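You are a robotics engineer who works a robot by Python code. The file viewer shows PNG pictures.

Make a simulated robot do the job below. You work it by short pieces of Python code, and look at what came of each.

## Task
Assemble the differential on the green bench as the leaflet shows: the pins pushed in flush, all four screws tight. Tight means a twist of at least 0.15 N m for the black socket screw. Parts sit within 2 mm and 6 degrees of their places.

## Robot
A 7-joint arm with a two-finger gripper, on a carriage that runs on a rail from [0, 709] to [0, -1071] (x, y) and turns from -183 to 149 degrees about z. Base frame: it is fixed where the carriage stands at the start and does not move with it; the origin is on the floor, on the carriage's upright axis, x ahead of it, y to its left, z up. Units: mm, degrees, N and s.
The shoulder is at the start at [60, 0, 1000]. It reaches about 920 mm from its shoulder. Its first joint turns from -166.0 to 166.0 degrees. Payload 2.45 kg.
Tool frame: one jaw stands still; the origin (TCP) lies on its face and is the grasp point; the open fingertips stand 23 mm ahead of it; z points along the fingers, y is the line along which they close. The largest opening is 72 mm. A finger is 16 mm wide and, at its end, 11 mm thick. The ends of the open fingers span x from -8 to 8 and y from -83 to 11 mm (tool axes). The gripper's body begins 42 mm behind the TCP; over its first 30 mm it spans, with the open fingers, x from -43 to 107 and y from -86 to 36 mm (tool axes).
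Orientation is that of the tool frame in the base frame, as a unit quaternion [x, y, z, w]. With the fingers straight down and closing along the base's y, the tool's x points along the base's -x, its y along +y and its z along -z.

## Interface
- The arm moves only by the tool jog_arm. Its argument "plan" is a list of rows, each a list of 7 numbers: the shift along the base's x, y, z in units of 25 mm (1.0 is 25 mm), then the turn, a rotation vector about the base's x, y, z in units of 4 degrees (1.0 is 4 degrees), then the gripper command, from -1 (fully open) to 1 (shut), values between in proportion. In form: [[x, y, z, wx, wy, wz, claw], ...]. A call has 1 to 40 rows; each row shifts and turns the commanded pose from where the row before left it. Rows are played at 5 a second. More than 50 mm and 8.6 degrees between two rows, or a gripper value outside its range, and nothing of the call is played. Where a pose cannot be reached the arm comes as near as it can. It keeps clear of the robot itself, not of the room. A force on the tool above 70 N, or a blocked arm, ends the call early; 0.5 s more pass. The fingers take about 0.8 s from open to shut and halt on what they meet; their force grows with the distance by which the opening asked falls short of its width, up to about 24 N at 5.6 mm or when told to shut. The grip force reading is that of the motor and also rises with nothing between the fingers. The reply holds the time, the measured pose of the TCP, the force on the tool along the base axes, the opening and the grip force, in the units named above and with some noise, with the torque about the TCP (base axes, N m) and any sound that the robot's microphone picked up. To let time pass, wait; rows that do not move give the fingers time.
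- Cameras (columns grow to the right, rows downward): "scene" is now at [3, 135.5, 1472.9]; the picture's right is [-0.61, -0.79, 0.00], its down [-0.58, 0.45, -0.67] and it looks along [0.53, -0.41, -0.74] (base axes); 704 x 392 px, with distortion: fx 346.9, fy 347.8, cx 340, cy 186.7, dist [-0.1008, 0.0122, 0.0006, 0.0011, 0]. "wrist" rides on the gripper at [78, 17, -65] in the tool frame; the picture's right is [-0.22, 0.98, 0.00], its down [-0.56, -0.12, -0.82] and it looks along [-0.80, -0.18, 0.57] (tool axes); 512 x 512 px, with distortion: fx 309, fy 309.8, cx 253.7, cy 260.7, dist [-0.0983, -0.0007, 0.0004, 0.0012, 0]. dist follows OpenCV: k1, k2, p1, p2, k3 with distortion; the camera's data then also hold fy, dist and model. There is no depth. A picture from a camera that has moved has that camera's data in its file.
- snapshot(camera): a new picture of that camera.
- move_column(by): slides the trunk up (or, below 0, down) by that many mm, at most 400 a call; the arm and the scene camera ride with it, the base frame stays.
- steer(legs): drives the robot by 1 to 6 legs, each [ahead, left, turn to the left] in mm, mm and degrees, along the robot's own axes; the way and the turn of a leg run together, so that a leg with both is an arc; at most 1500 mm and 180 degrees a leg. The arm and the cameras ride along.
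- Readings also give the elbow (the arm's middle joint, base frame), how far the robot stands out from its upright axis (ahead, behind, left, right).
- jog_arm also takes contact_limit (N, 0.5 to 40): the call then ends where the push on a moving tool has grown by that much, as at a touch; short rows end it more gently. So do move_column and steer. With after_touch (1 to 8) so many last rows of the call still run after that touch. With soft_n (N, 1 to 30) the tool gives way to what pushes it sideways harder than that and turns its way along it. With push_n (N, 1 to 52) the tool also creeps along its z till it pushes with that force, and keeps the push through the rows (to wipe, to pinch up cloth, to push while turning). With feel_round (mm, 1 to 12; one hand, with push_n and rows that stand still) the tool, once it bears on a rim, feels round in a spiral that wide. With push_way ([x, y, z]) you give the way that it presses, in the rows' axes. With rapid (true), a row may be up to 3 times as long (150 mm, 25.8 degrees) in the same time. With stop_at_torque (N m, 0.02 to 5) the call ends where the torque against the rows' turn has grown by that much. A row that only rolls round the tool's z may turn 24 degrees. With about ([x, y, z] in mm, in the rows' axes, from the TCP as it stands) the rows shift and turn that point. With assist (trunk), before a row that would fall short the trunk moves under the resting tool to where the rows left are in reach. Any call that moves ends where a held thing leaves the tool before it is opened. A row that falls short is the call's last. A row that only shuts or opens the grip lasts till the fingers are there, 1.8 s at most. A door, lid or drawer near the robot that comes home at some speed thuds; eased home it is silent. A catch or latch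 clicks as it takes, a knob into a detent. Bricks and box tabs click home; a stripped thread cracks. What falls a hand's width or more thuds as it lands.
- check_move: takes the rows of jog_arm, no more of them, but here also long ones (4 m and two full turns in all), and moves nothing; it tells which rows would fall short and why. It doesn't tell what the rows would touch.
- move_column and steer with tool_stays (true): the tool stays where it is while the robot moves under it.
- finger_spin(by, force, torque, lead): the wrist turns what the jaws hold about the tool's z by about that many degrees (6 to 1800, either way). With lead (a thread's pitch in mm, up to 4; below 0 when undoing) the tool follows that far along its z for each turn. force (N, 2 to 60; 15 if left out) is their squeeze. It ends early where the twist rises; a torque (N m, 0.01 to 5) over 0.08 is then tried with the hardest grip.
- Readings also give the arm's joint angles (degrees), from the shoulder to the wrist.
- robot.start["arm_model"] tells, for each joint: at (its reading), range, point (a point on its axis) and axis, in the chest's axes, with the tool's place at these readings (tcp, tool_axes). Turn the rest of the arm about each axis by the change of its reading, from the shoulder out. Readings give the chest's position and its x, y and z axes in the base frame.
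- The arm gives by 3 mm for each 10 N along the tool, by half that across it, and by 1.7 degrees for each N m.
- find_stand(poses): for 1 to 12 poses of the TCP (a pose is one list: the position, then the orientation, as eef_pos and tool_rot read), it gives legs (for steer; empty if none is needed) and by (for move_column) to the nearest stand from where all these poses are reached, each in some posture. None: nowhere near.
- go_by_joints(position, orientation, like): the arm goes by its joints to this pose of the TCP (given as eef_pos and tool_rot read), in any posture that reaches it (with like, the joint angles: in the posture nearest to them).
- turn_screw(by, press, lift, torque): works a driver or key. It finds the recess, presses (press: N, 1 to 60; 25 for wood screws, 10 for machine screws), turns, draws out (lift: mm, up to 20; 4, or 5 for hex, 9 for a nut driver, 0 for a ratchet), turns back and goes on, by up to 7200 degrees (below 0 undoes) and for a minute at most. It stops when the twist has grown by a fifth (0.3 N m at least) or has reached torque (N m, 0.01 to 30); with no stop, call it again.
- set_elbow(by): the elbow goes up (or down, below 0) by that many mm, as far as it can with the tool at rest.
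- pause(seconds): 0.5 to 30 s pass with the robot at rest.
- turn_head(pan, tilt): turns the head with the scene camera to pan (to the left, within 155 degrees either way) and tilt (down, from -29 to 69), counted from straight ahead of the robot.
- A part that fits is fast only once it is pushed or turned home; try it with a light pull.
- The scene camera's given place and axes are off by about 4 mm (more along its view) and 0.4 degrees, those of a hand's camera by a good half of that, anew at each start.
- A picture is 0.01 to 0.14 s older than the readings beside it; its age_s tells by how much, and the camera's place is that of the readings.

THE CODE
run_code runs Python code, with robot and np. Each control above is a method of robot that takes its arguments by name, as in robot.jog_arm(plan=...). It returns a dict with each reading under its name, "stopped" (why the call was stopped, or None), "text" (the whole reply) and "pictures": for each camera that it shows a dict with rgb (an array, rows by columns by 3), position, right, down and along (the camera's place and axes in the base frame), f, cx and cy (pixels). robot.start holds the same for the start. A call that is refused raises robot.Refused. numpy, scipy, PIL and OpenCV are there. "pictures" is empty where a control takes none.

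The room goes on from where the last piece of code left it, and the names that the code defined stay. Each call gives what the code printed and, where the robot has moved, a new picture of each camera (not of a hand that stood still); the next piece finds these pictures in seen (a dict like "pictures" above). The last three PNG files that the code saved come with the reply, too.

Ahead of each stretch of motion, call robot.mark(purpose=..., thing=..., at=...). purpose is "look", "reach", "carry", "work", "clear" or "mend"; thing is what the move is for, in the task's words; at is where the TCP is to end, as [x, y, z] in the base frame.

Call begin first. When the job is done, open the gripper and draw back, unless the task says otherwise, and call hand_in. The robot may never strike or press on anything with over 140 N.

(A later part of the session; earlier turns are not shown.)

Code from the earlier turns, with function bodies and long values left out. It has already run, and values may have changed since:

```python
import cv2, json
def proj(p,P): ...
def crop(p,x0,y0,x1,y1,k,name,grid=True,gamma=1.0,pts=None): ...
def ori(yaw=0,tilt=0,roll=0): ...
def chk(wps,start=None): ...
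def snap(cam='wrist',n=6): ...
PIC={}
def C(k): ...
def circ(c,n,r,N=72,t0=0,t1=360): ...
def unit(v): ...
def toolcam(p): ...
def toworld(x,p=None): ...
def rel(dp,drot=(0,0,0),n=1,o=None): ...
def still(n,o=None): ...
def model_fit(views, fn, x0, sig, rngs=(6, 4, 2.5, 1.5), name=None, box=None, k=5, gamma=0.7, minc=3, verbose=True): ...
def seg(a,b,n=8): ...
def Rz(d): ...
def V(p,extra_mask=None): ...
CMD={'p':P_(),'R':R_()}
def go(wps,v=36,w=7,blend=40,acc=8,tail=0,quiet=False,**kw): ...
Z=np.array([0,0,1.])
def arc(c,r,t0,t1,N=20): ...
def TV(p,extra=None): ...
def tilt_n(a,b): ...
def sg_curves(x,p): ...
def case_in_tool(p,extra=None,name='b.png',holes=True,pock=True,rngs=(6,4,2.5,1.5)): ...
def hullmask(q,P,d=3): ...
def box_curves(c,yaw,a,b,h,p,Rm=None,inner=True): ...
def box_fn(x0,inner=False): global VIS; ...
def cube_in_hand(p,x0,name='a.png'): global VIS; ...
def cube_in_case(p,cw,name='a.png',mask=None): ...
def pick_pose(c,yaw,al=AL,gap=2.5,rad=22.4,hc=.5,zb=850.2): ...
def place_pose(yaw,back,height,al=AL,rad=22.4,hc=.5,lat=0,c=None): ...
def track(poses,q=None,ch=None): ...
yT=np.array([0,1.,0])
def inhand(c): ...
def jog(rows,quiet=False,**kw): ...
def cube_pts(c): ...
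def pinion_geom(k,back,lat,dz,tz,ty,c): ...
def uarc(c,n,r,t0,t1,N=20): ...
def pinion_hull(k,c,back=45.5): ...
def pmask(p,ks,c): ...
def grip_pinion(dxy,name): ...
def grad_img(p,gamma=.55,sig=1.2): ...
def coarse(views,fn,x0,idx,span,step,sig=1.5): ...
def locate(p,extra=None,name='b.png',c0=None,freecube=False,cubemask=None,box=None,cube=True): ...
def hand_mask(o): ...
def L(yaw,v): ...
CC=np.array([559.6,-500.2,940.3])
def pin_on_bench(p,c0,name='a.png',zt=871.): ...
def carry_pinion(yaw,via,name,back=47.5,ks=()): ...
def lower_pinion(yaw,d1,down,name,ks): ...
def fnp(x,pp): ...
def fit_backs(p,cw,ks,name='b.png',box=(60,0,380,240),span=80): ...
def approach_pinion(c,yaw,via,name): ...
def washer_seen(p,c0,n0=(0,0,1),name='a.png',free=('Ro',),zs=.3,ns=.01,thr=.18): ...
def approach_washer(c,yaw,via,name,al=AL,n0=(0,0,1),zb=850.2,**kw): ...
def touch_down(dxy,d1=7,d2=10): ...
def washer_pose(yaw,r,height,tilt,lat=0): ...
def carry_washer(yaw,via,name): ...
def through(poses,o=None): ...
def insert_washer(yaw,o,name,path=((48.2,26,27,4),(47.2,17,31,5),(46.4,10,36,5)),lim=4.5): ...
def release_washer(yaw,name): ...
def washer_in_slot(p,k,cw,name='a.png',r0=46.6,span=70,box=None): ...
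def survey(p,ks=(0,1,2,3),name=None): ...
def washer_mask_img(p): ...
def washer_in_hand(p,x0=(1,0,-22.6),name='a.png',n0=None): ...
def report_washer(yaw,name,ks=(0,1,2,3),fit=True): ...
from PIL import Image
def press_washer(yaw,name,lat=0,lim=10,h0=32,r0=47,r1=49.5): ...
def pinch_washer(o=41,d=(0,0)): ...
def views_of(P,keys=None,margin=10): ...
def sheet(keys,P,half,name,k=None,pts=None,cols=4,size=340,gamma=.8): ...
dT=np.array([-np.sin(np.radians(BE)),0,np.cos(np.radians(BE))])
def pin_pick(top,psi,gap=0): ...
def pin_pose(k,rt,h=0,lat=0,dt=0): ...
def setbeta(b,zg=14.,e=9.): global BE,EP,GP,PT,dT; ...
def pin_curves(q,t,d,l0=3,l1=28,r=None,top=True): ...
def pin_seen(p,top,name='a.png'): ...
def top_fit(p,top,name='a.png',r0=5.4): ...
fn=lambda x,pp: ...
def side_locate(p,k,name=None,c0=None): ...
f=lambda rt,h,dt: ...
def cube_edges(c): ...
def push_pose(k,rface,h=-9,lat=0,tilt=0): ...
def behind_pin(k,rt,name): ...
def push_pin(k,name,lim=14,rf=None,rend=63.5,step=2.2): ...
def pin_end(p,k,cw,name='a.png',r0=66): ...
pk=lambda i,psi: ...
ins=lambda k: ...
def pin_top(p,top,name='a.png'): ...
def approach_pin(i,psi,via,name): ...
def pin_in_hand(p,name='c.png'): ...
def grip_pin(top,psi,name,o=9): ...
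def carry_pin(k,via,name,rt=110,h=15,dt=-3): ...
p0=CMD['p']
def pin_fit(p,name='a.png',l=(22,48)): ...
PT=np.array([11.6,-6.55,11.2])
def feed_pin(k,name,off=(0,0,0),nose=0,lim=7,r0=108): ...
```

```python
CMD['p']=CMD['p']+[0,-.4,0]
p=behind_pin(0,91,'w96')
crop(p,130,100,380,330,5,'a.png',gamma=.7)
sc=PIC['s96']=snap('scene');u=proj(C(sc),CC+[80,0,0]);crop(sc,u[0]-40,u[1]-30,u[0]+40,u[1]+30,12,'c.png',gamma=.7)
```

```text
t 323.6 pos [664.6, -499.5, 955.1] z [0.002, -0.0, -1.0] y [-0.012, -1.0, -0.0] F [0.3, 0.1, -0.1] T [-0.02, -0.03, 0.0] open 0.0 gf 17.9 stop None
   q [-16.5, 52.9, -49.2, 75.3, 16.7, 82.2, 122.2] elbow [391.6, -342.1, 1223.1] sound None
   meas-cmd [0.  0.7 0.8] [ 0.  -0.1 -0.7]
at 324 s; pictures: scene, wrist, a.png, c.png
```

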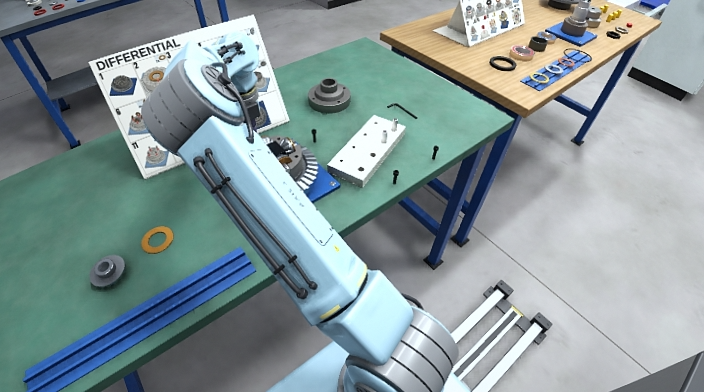

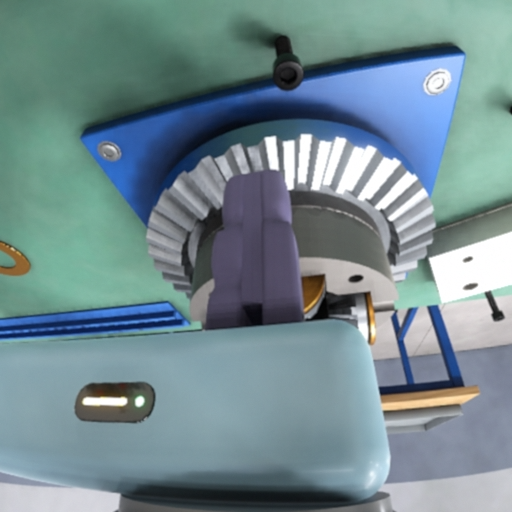

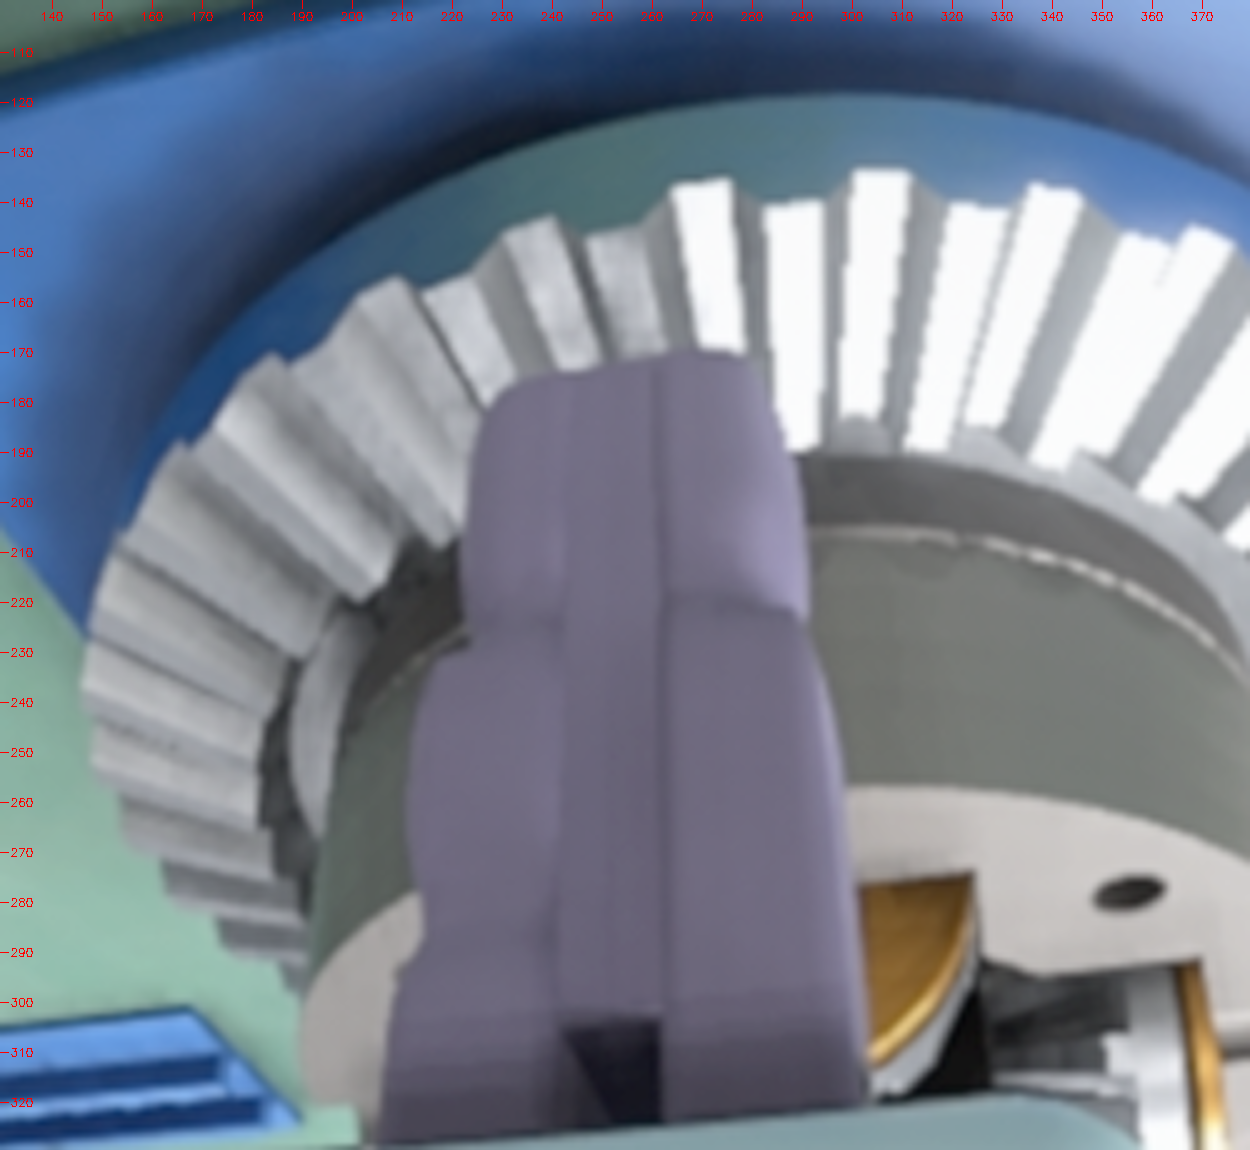

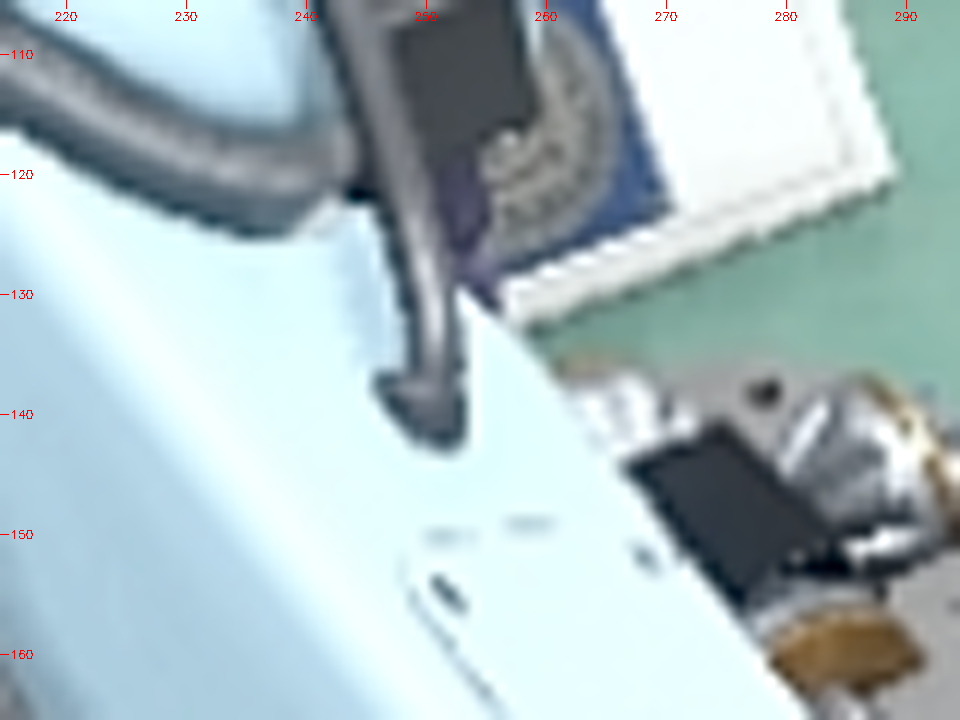

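```python
p=push_pin(0,'w97',rend=64)
sc=PIC['s97']=snap('scene')
A=np.hstack([cv2.resize(PIC[k]['rgb'][128:175,255:305],None,fx=13,fy=13,interpolation=cv2.INTER_CUBIC) for k in('s96','s97')]);Image.fromarray((255*(A/255.)**.7).astype(np.uint8)).save('c.png')
```

```text
t 326.5 pos [633.3, -500.2, 956.4] z [0.004, -0.0, -1.0] y [-0.012, -1.0, -0.0] F [4.3, 0.1, 0.9] T [-0.01, -0.08, 0.01] open 0.0 gf 17.6 stop None
   q [-19.2, 49.2, -50.2, 84.2, 18.2, 77.1, 120.9] elbow [376.2, -330.9, 1240.8] sound None
   meas-cmd [1.7 0.  2.1] [-0.  -0.2 -0.7]
finger face [65.8  0.1  2.1]
at 327 s; pictures: scene, wrist, c.png
```

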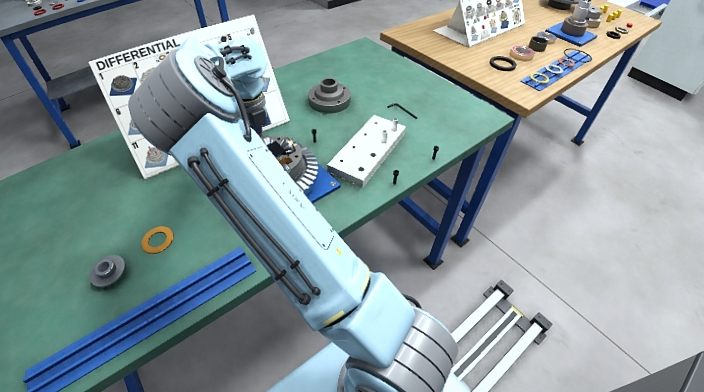

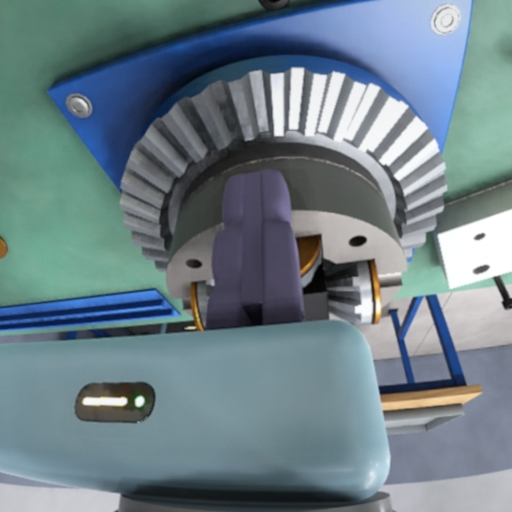

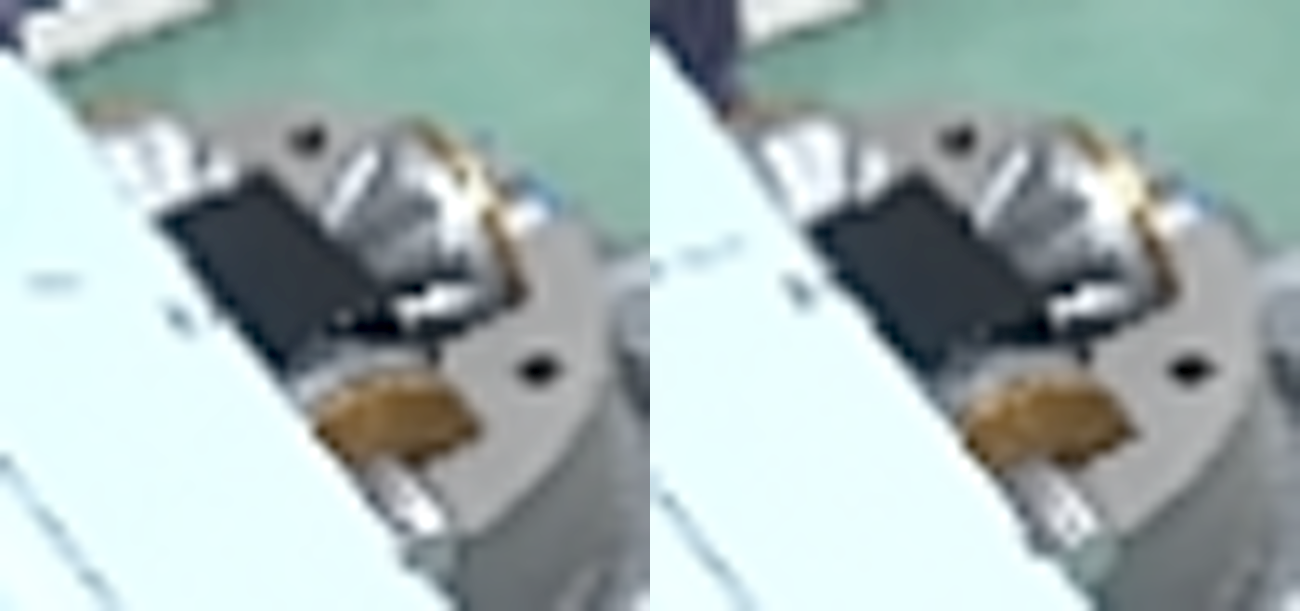

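```python
p0=CMD['p'];tgt=np.array([590,-540,1035.])
robot.mark(purpose='clear',thing='pin',at=tgt.tolist())
r=go([(p0+[12,0,6],None,5),(p0+[10,-2,55],None,26),(tgt,ori(-165,0),40)],v=24,blend=20,tail=2)
p=PIC['w98']=snap();x=survey(p,name='b.png');print(x)
crop(p,60,0,420,260,3.7,'a.png',gamma=.7)
```

```text
t 329.2 pos [590.4, -540.0, 1034.0] z [-0.001, -0.004, -1.0] y [0.248, -0.969, 0.004] F [1.0, 0.2, -0.2] T [0.01, 0.01, -0.02] open 40.2 gf 0.0 stop None
   q [-16.1, 38.4, -49.0, 86.2, 6.5, 81.7, 104.6] elbow [325.1, -363.5, 1302.2] sound None
   meas-cmd [ 0.4  0.  -1. ] [-0.2  0.1 -0.6]
fit [560.29, -499.68, 940.05, -0.57, -0.38, 0.25] sd [0.09, 0.08, 0.18, 0.18, 0.15, 0.34] med px 0.2 n 144
[ 560.3 -499.7  940.    -0.6   -0.4    0.3]
at 329 s; pictures: scene, wrist, b.png, a.png
```

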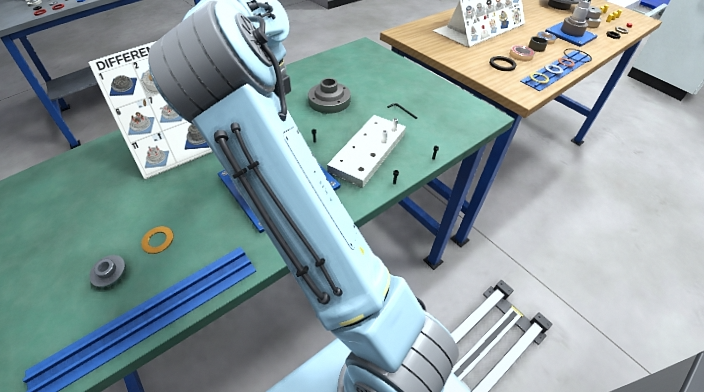

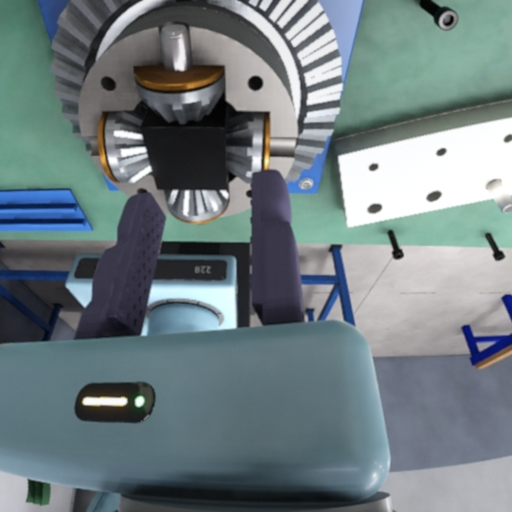

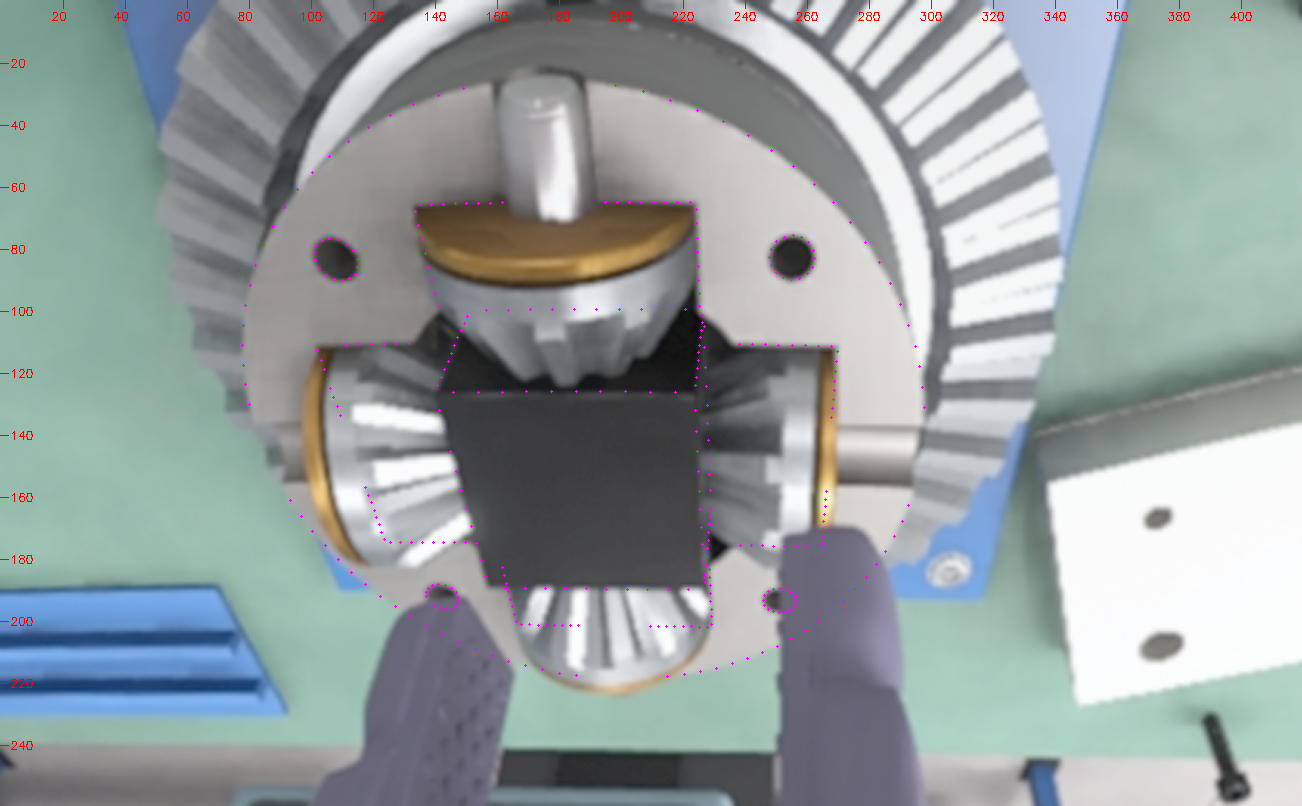

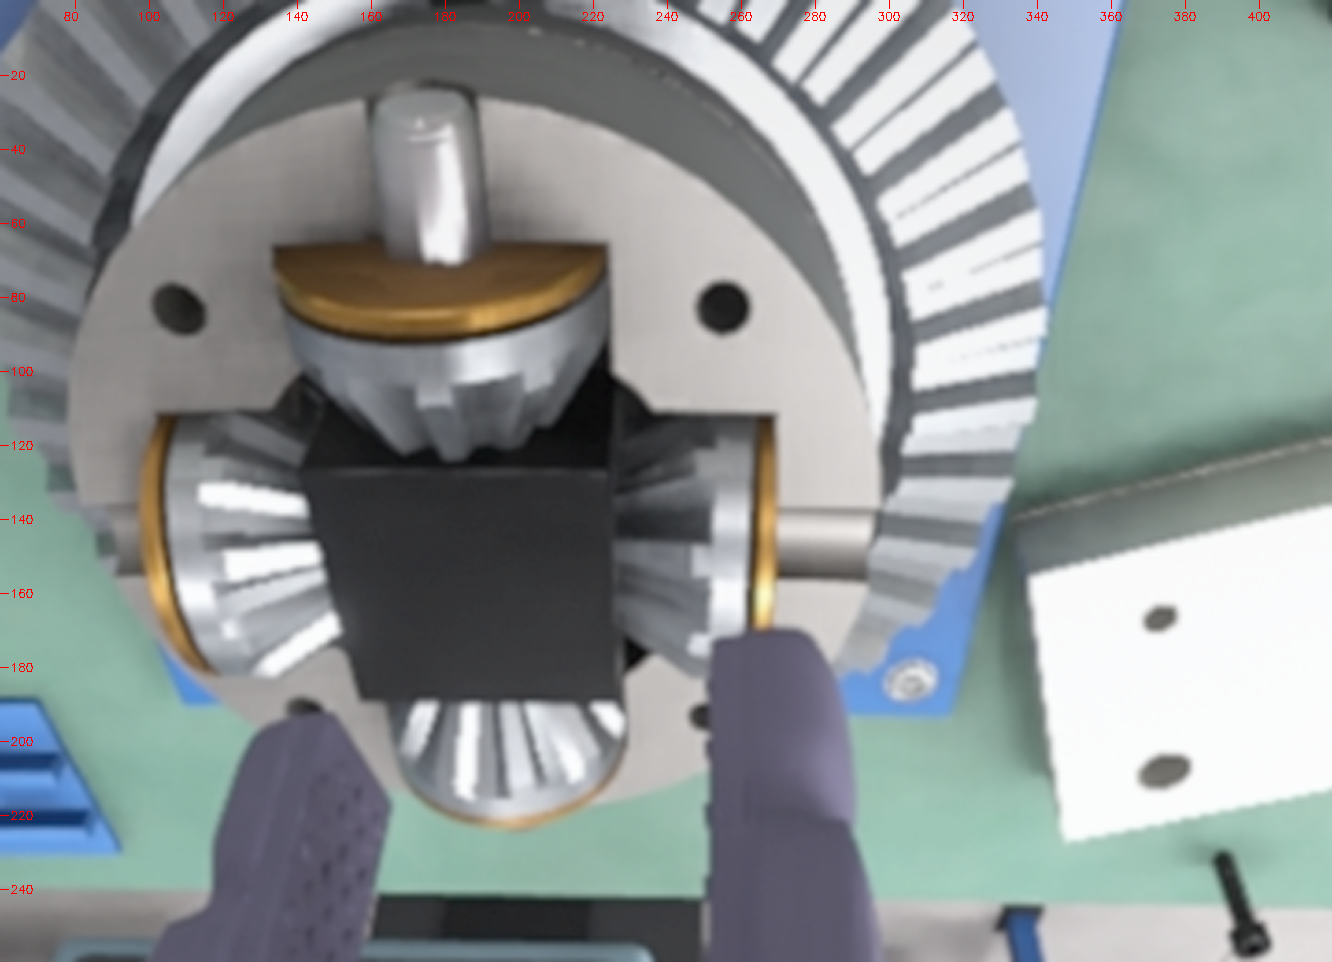

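```python
CUBE=np.array([-.6,-.35,.2])
x=approach_pin(2,15,[(np.array([550,-650,1040.]),ori(-80,-10),30)],'w99')
```

```text
every row is in reach
t 336.1 pos [498.9, -767.2, 934.6] z [-0.873, -0.235, -0.427] y [-0.255, 0.967, -0.013] F [-0.8, 0.1, 0.7] T [-0.02, 0.01, 0.01] open 26.3 gf 0.2 stop None
   q [22.5, 63.6, -12.0, 58.3, -84.2, 135.6, -93.1] elbow [405.2, -561.4, 1145.3] sound None
   meas-cmd [-0.   1.1  2.7] [-0.6 -0.5 -0.3]
pin top [ 491.3 -782.3  911. ] off [1.5 0.9 0. ]
at 336 s; pictures: scene, wrist, a.png
```

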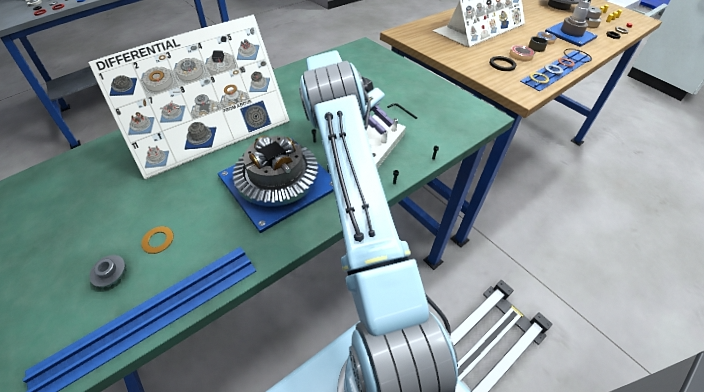

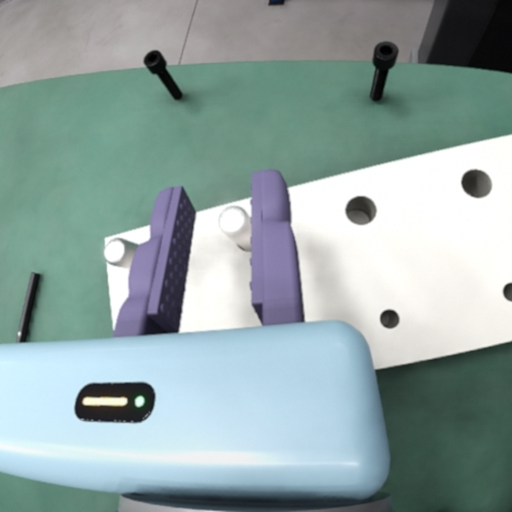

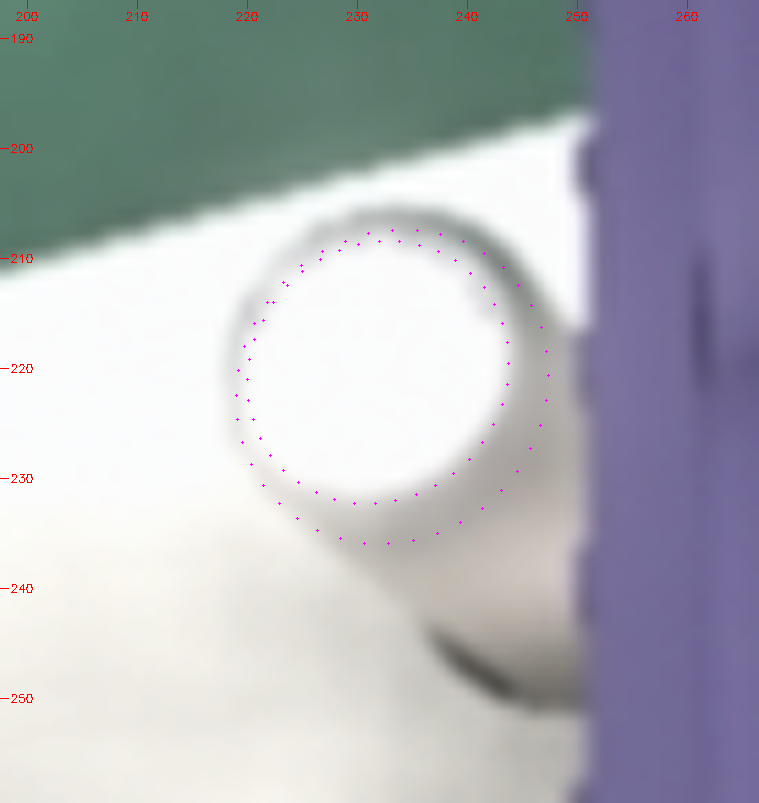

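```python
xh=grip_pin(np.array([489.8,-782.9,911]),15,'w100')
```

```text
t 338.5 pos [501.1, -773.4, 908.8] z [-0.873, -0.236, -0.426] y [-0.256, 0.967, -0.011] F [-1.2, 0.8, 0.4] T [0.01, -0.05, 0.04] open 12.7 gf 14.5 stop None
   q [23.3, 66.4, -11.4, 56.6, -83.1, 134.1, -91.2] elbow [413.3, -569.4, 1127.7] sound None
   meas-cmd [ 0.9 -0.6  0.9] [-0.6 -0.4 -0.2]
pin end in hand [ 7.3 -6.6 11.9] nominal [ 8.2 -6.5 10.2]
at 339 s; pictures: scene, wrist, c.png
```

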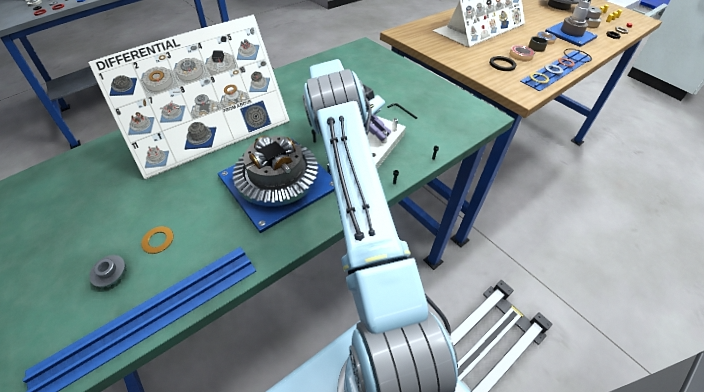

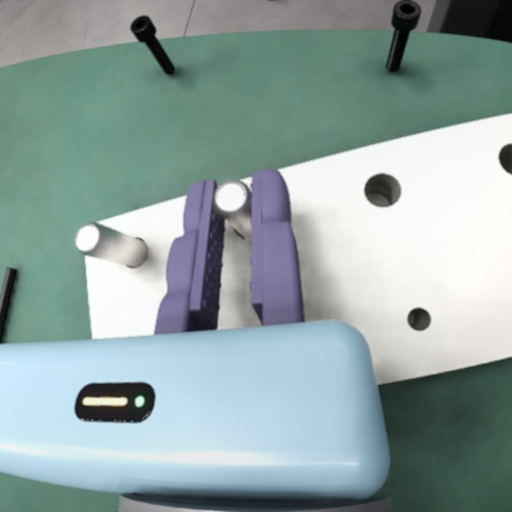

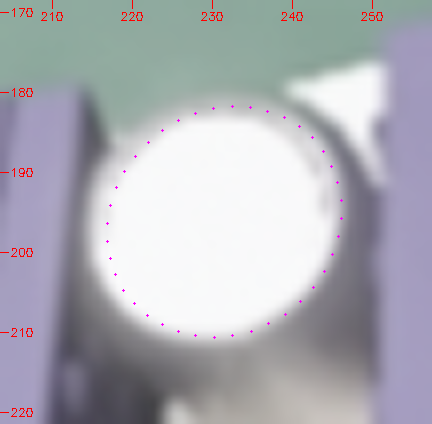

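```python
PT=np.array([8.3,-6.55,10.7])
p0=CMD['p']
cw=carry_pin(3,[(p0+[0,0,60],None,None,16),(np.array([520,-710,1005.]),ori(45,-28),None)],'w101')
xf=pin_fit(PIC['w101'],'c.png')
```

```text
every row is in reach
t 343.6 pos [555.2, -608.9, 968.8] z [0.004, 0.376, -0.927] y [-1.0, 0.014, 0.001] F [0.6, -0.3, -1.1] T [-0.03, -0.03, 0.01] open 12.7 gf 14.1 stop None
   q [56.6, 45.8, 47.2, 88.7, -33.0, 75.4, -122.1] elbow [250.3, -651.8, 1262.3] sound None
   meas-cmd [ 2.1 -2.4  0.5] [ 0.1  0.1 -0.8]
fit [560.18, -499.4, 940.81] sd [0.18, 0.98, 0.4] med px 0.17 n 68
case [0.6 0.8 0.5] trailing end: cam [113.3   1.5  14.9] reading [112.5   2.1  15.5]
fit [8.84, 10.47, 0.01, -0.0, 5.73] sd [0.2, 0.22, 0.01, 0.01, 0.05] med px 0.18 n 49
pin: end [ 8.8 -6.6 10.5] nose up 0.6 deg yaw -0.1
at 344 s; pictures: scene, wrist, b.png, a.png, c.png
```

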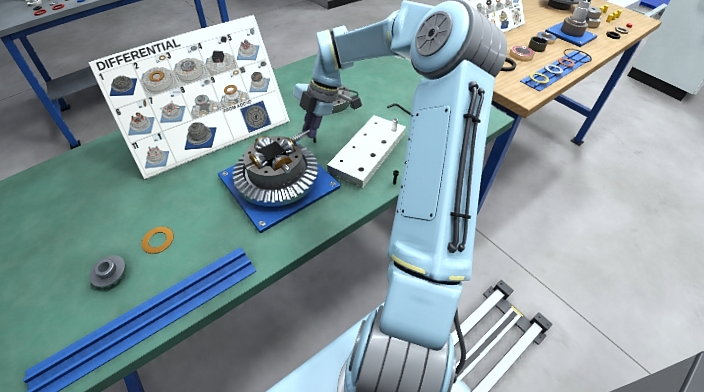

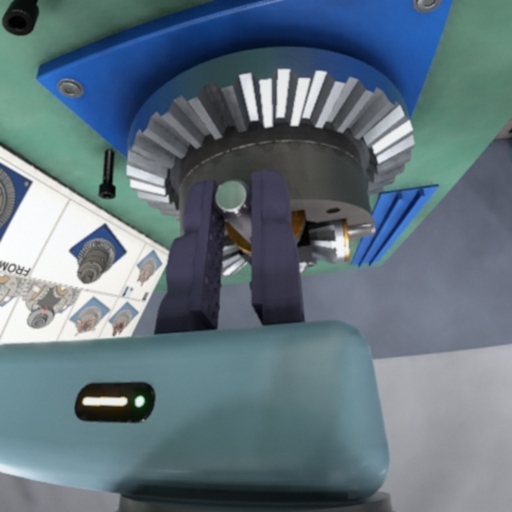

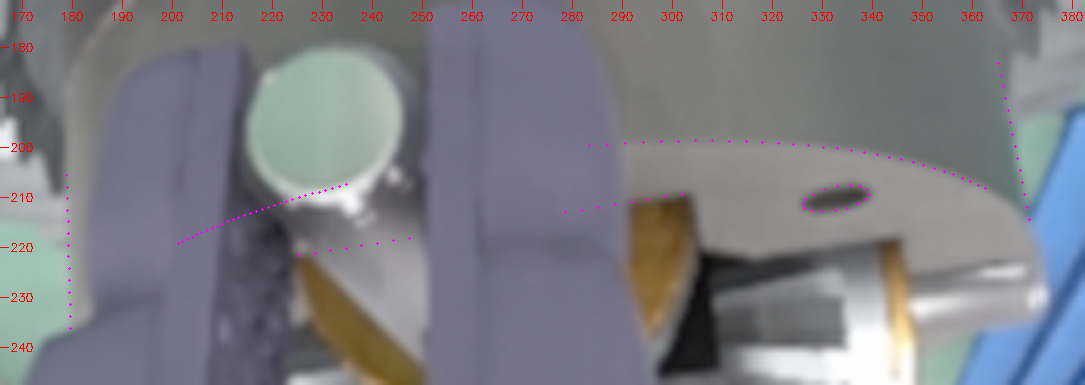

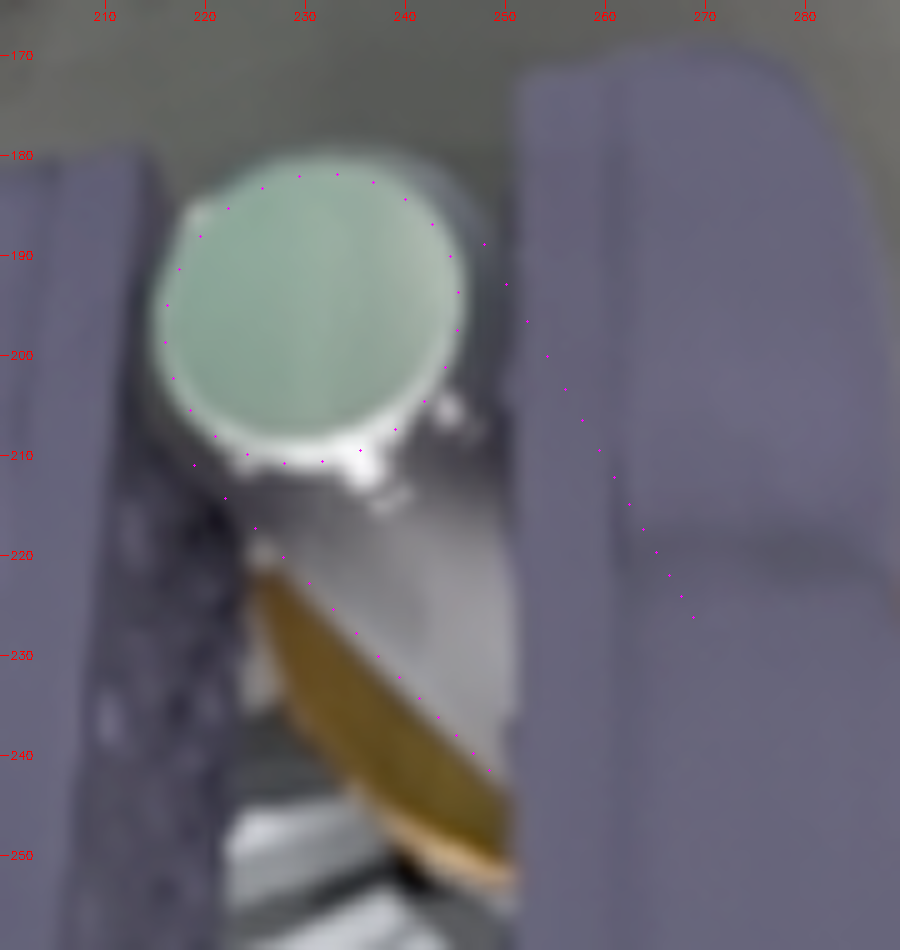

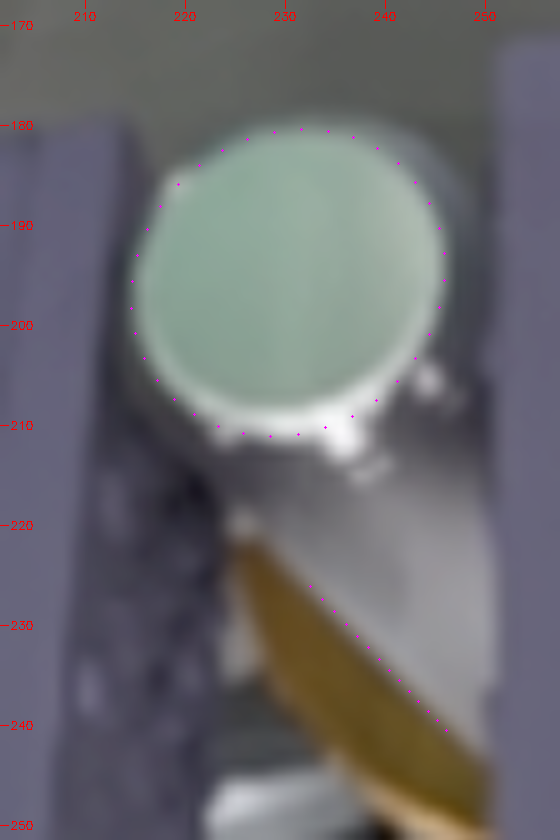

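```python
CMD['R']=Rz(-.55)*CMD['R'];PT=np.array([8.7,-6.55,10.5])
p=feed_pin(3,'w102',off=(.5,.5,0),nose=.6)
```

```text
t 346.5 pos [552.2, -585.4, 955.1] z [-0.003, 0.385, -0.923] y [-1.0, -0.002, 0.002] F [0.7, 0.8, 2.5] T [0.11, -0.02, 0.0] open 12.7 gf 14.1 stop None
   q [55.5, 46.1, 47.5, 91.9, -31.8, 71.5, -119.7] elbow [259.5, -649.5, 1262.0] sound None
   meas-cmd [-0.4  1.3  1.5] [0.3 0.1 0.1]
fit [559.48, -498.41, 940.47] sd [0.08, 0.25, 0.11] med px 0.13 n 73
case [-0.1  1.8  0.2] trailing end: cam [91.  -0.8  1.6] reading [89.2 -0.9  1.7]
at 347 s; pictures: scene, wrist, b.png, a.png
```

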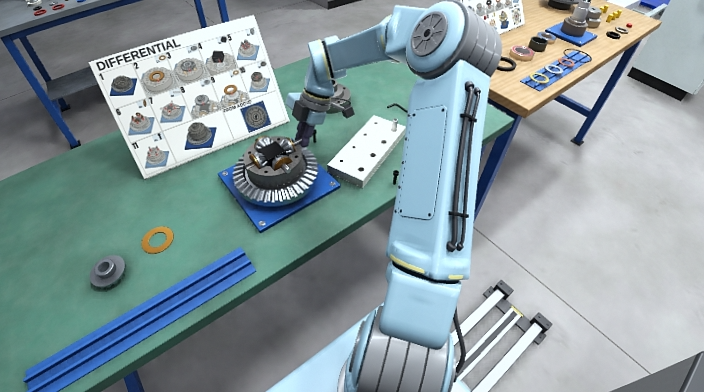

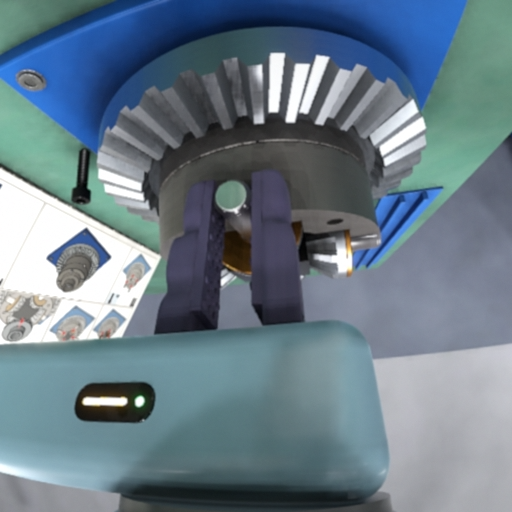

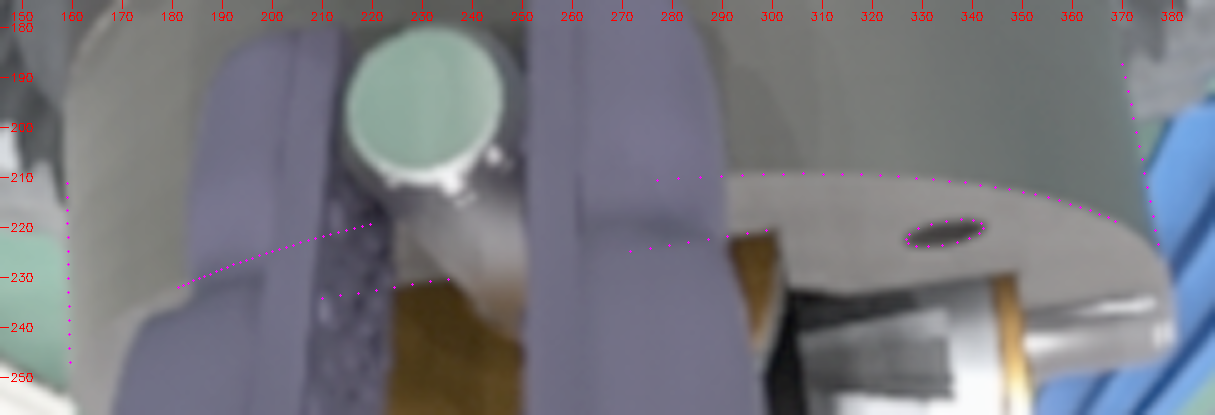

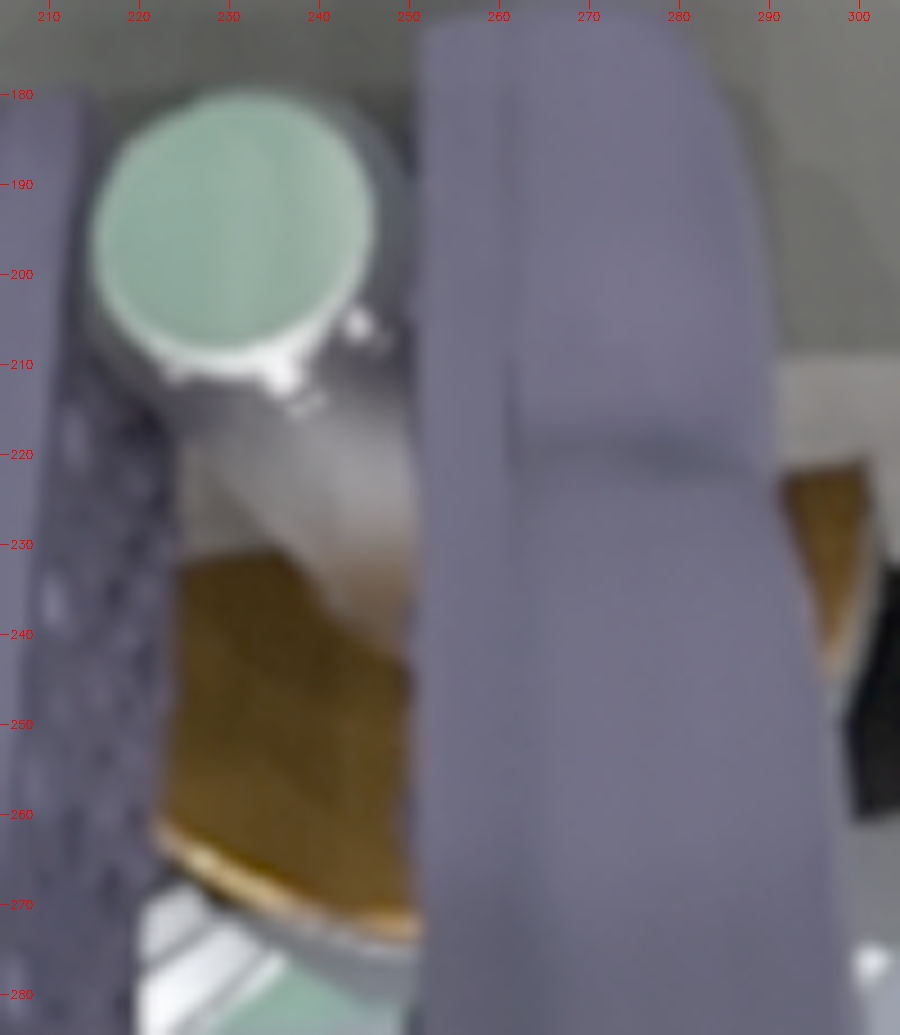

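```python
p=behind_pin(3,91,'w103')
sc=PIC['s103']=snap('scene');u=proj(C(sc),CC+[0,-50,0]);crop(sc,u[0]-40,u[1]-30,u[0]+40,u[1]+30,12,'c.png',gamma=.7)
```

```text
t 349.8 pos [558.9, -607.0, 953.6] z [-0.003, 0.006, -1.0] y [-1.0, 0.006, 0.003] F [0.4, -0.3, -0.1] T [0.03, 0.01, -0.02] open 0.0 gf 19.6 stop None
   q [45.4, 39.5, 36.7, 94.4, -44.8, 65.1, -106.9] elbow [273.4, -595.4, 1293.8] sound None
   meas-cmd [-0.7 -1.8 -0.7] [ 0.3  0.2 -0.3]
at 350 s; pictures: scene, wrist, c.png
```

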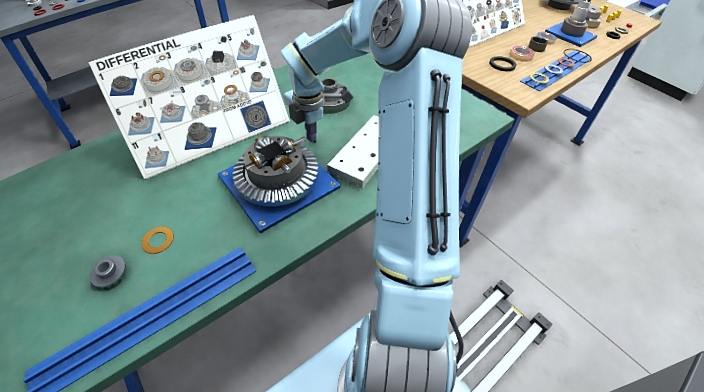

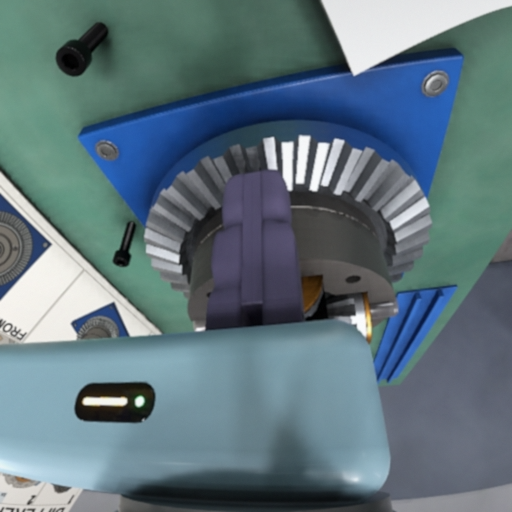

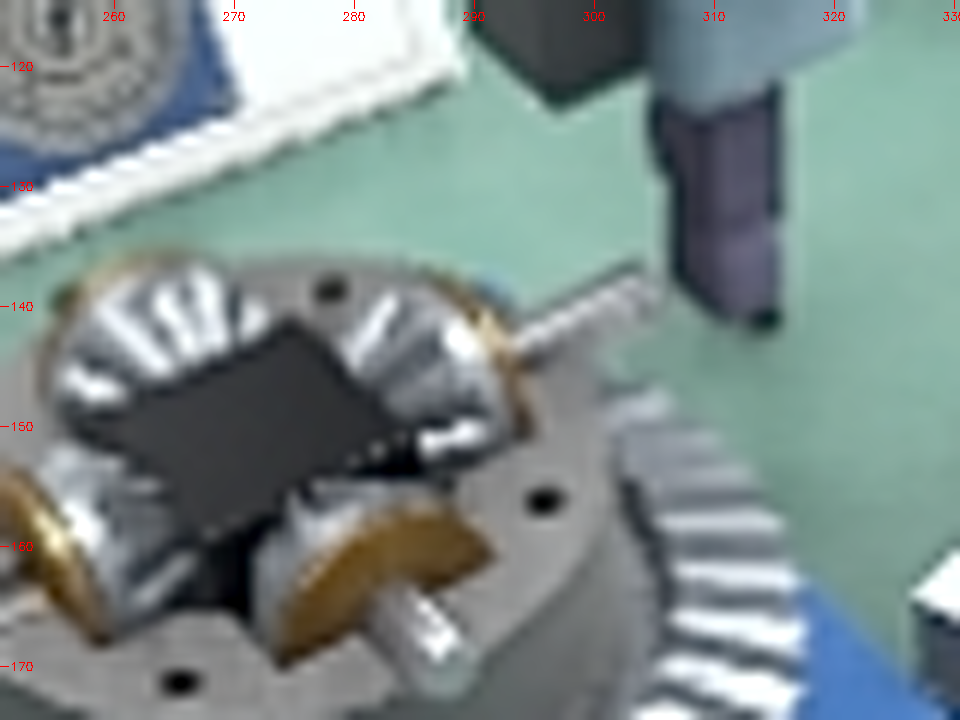

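```python
p=push_pin(3,'w104',rend=63.8)
sc=PIC['s104']=snap('scene')
A=np.hstack([cv2.resize(PIC[k]['rgb'][128:178,252:305],None,fx=12,fy=12,interpolation=cv2.INTER_CUBIC) for k in('s103','s104')]);Image.fromarray((255*(A/255.)**.7).astype(np.uint8)).save('c.png')
```

```text
t 352.6 pos [560.6, -574.0, 955.4] z [-0.003, 0.006, -1.0] y [-1.0, 0.006, 0.003] F [0.3, -1.3, 0.3] T [-0.06, -0.02, 0.02] open 0.0 gf 17.8 stop None
   q [42.9, 38.2, 37.0, 96.9, -44.1, 63.6, -102.8] elbow [275.1, -578.1, 1297.7] sound None
   meas-cmd [ 1.  -2.   1.1] [ 0.3  0.2 -0.3]
finger face [65.7  1.   1.1]
at 353 s; pictures: scene, wrist, c.png
```

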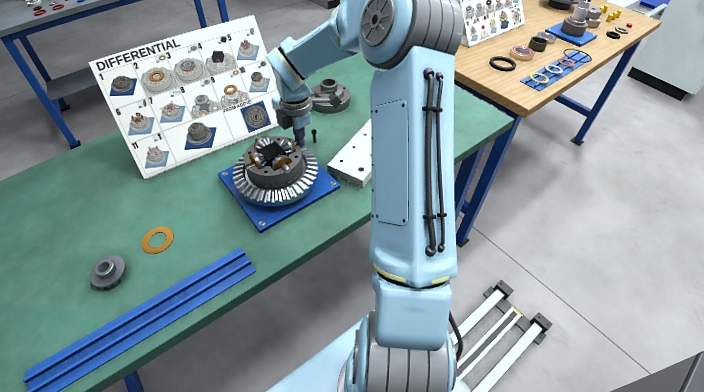

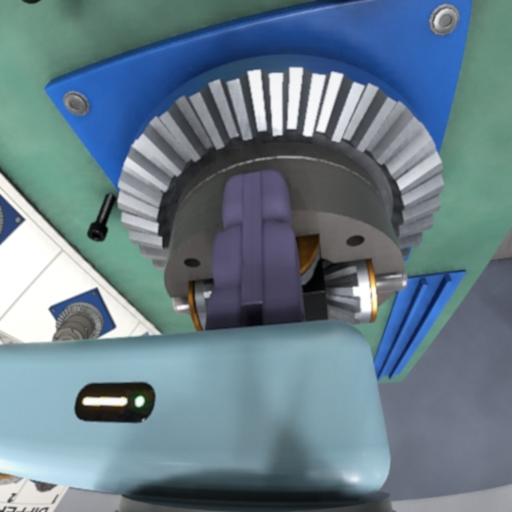

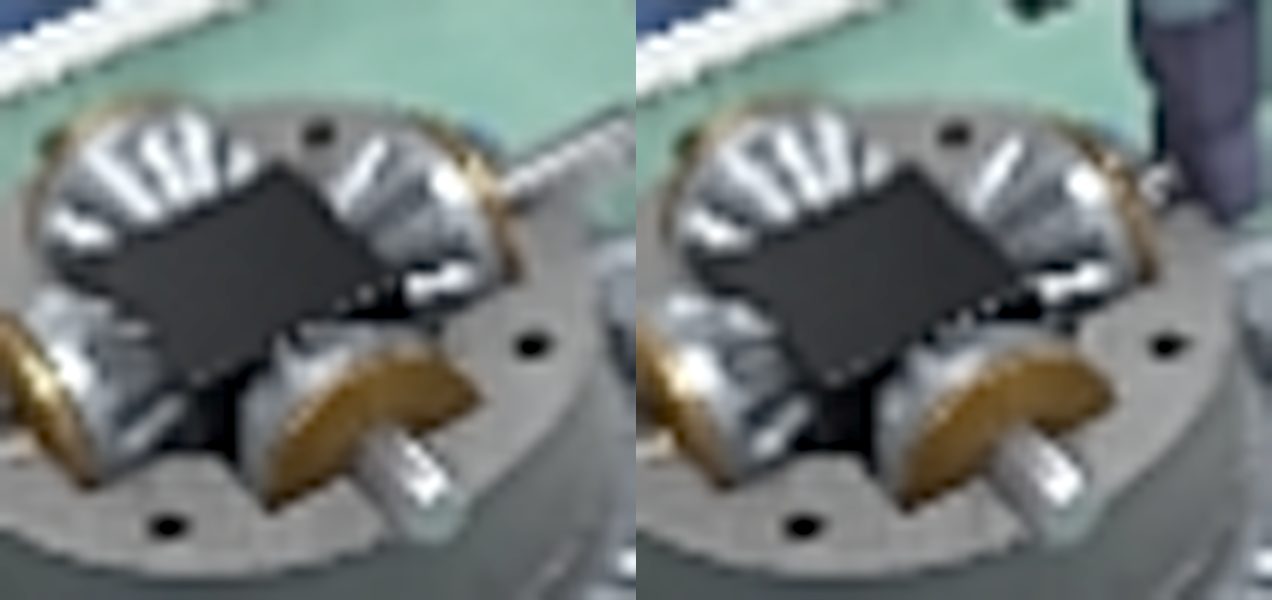

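```python
r=jog(rel((0,3,0),n=3,o=0),contact_limit=6)
p=PIC['w105']=snap();cw=side_locate(p,3,'b.png');print(cw-CC,Rz(-270).apply(toworld((-8,0,14))-cw))
def pin_side(p,k,cw,name='a.png',rs=(66.2,),half=24):
    q=V(p);n=L(90*k,(1,0,0));u=proj(q,cw+n*64)
    pts=np.vstack([proj(q,circ(cw+L(90*k,(r_,0,-.3)),n,5.6,24)) for r_ in rs]+[proj(q,circ(cw,Z,66.2,300))])
    crop(q,u[0]-half,u[1]-half,u[0]+half,u[1]+half,900/(2*half),name,gamma=.8,pts=pts)
pin_side(p,2,cw,'a.png');pin_side(p,0,cw,'c.png')
```

```text
t 353.9 pos [560.3, -573.1, 955.7] z [-0.001, -0.001, -1.0] y [-1.0, 0.003, 0.001] F [-0.2, -2.6, 0.3] T [-0.04, -0.01, 0.0] open 0.0 gf 18.5 stop stopped in row 3: the force on the tool changed by as much as was asked; the commanded pose now lies on the row's line, as far along as the tool got
   q [42.6, 38.0, 36.8, 97.0, -44.3, 63.5, -102.5] elbow [275.6, -579.3, 1301.2] sound None
   meas-cmd [ 0.7 -1.1  1.4] [-0.1  0.1 -0.2]
fit [560.2, -499.71, 940.16] sd [0.07, 0.2, 0.19] med px 0.16 n 74
[ 0.6  0.5 -0.1] [65.4  0.1  1.5]
at 354 s; pictures: scene, wrist, b.png, a.png, c.png
```

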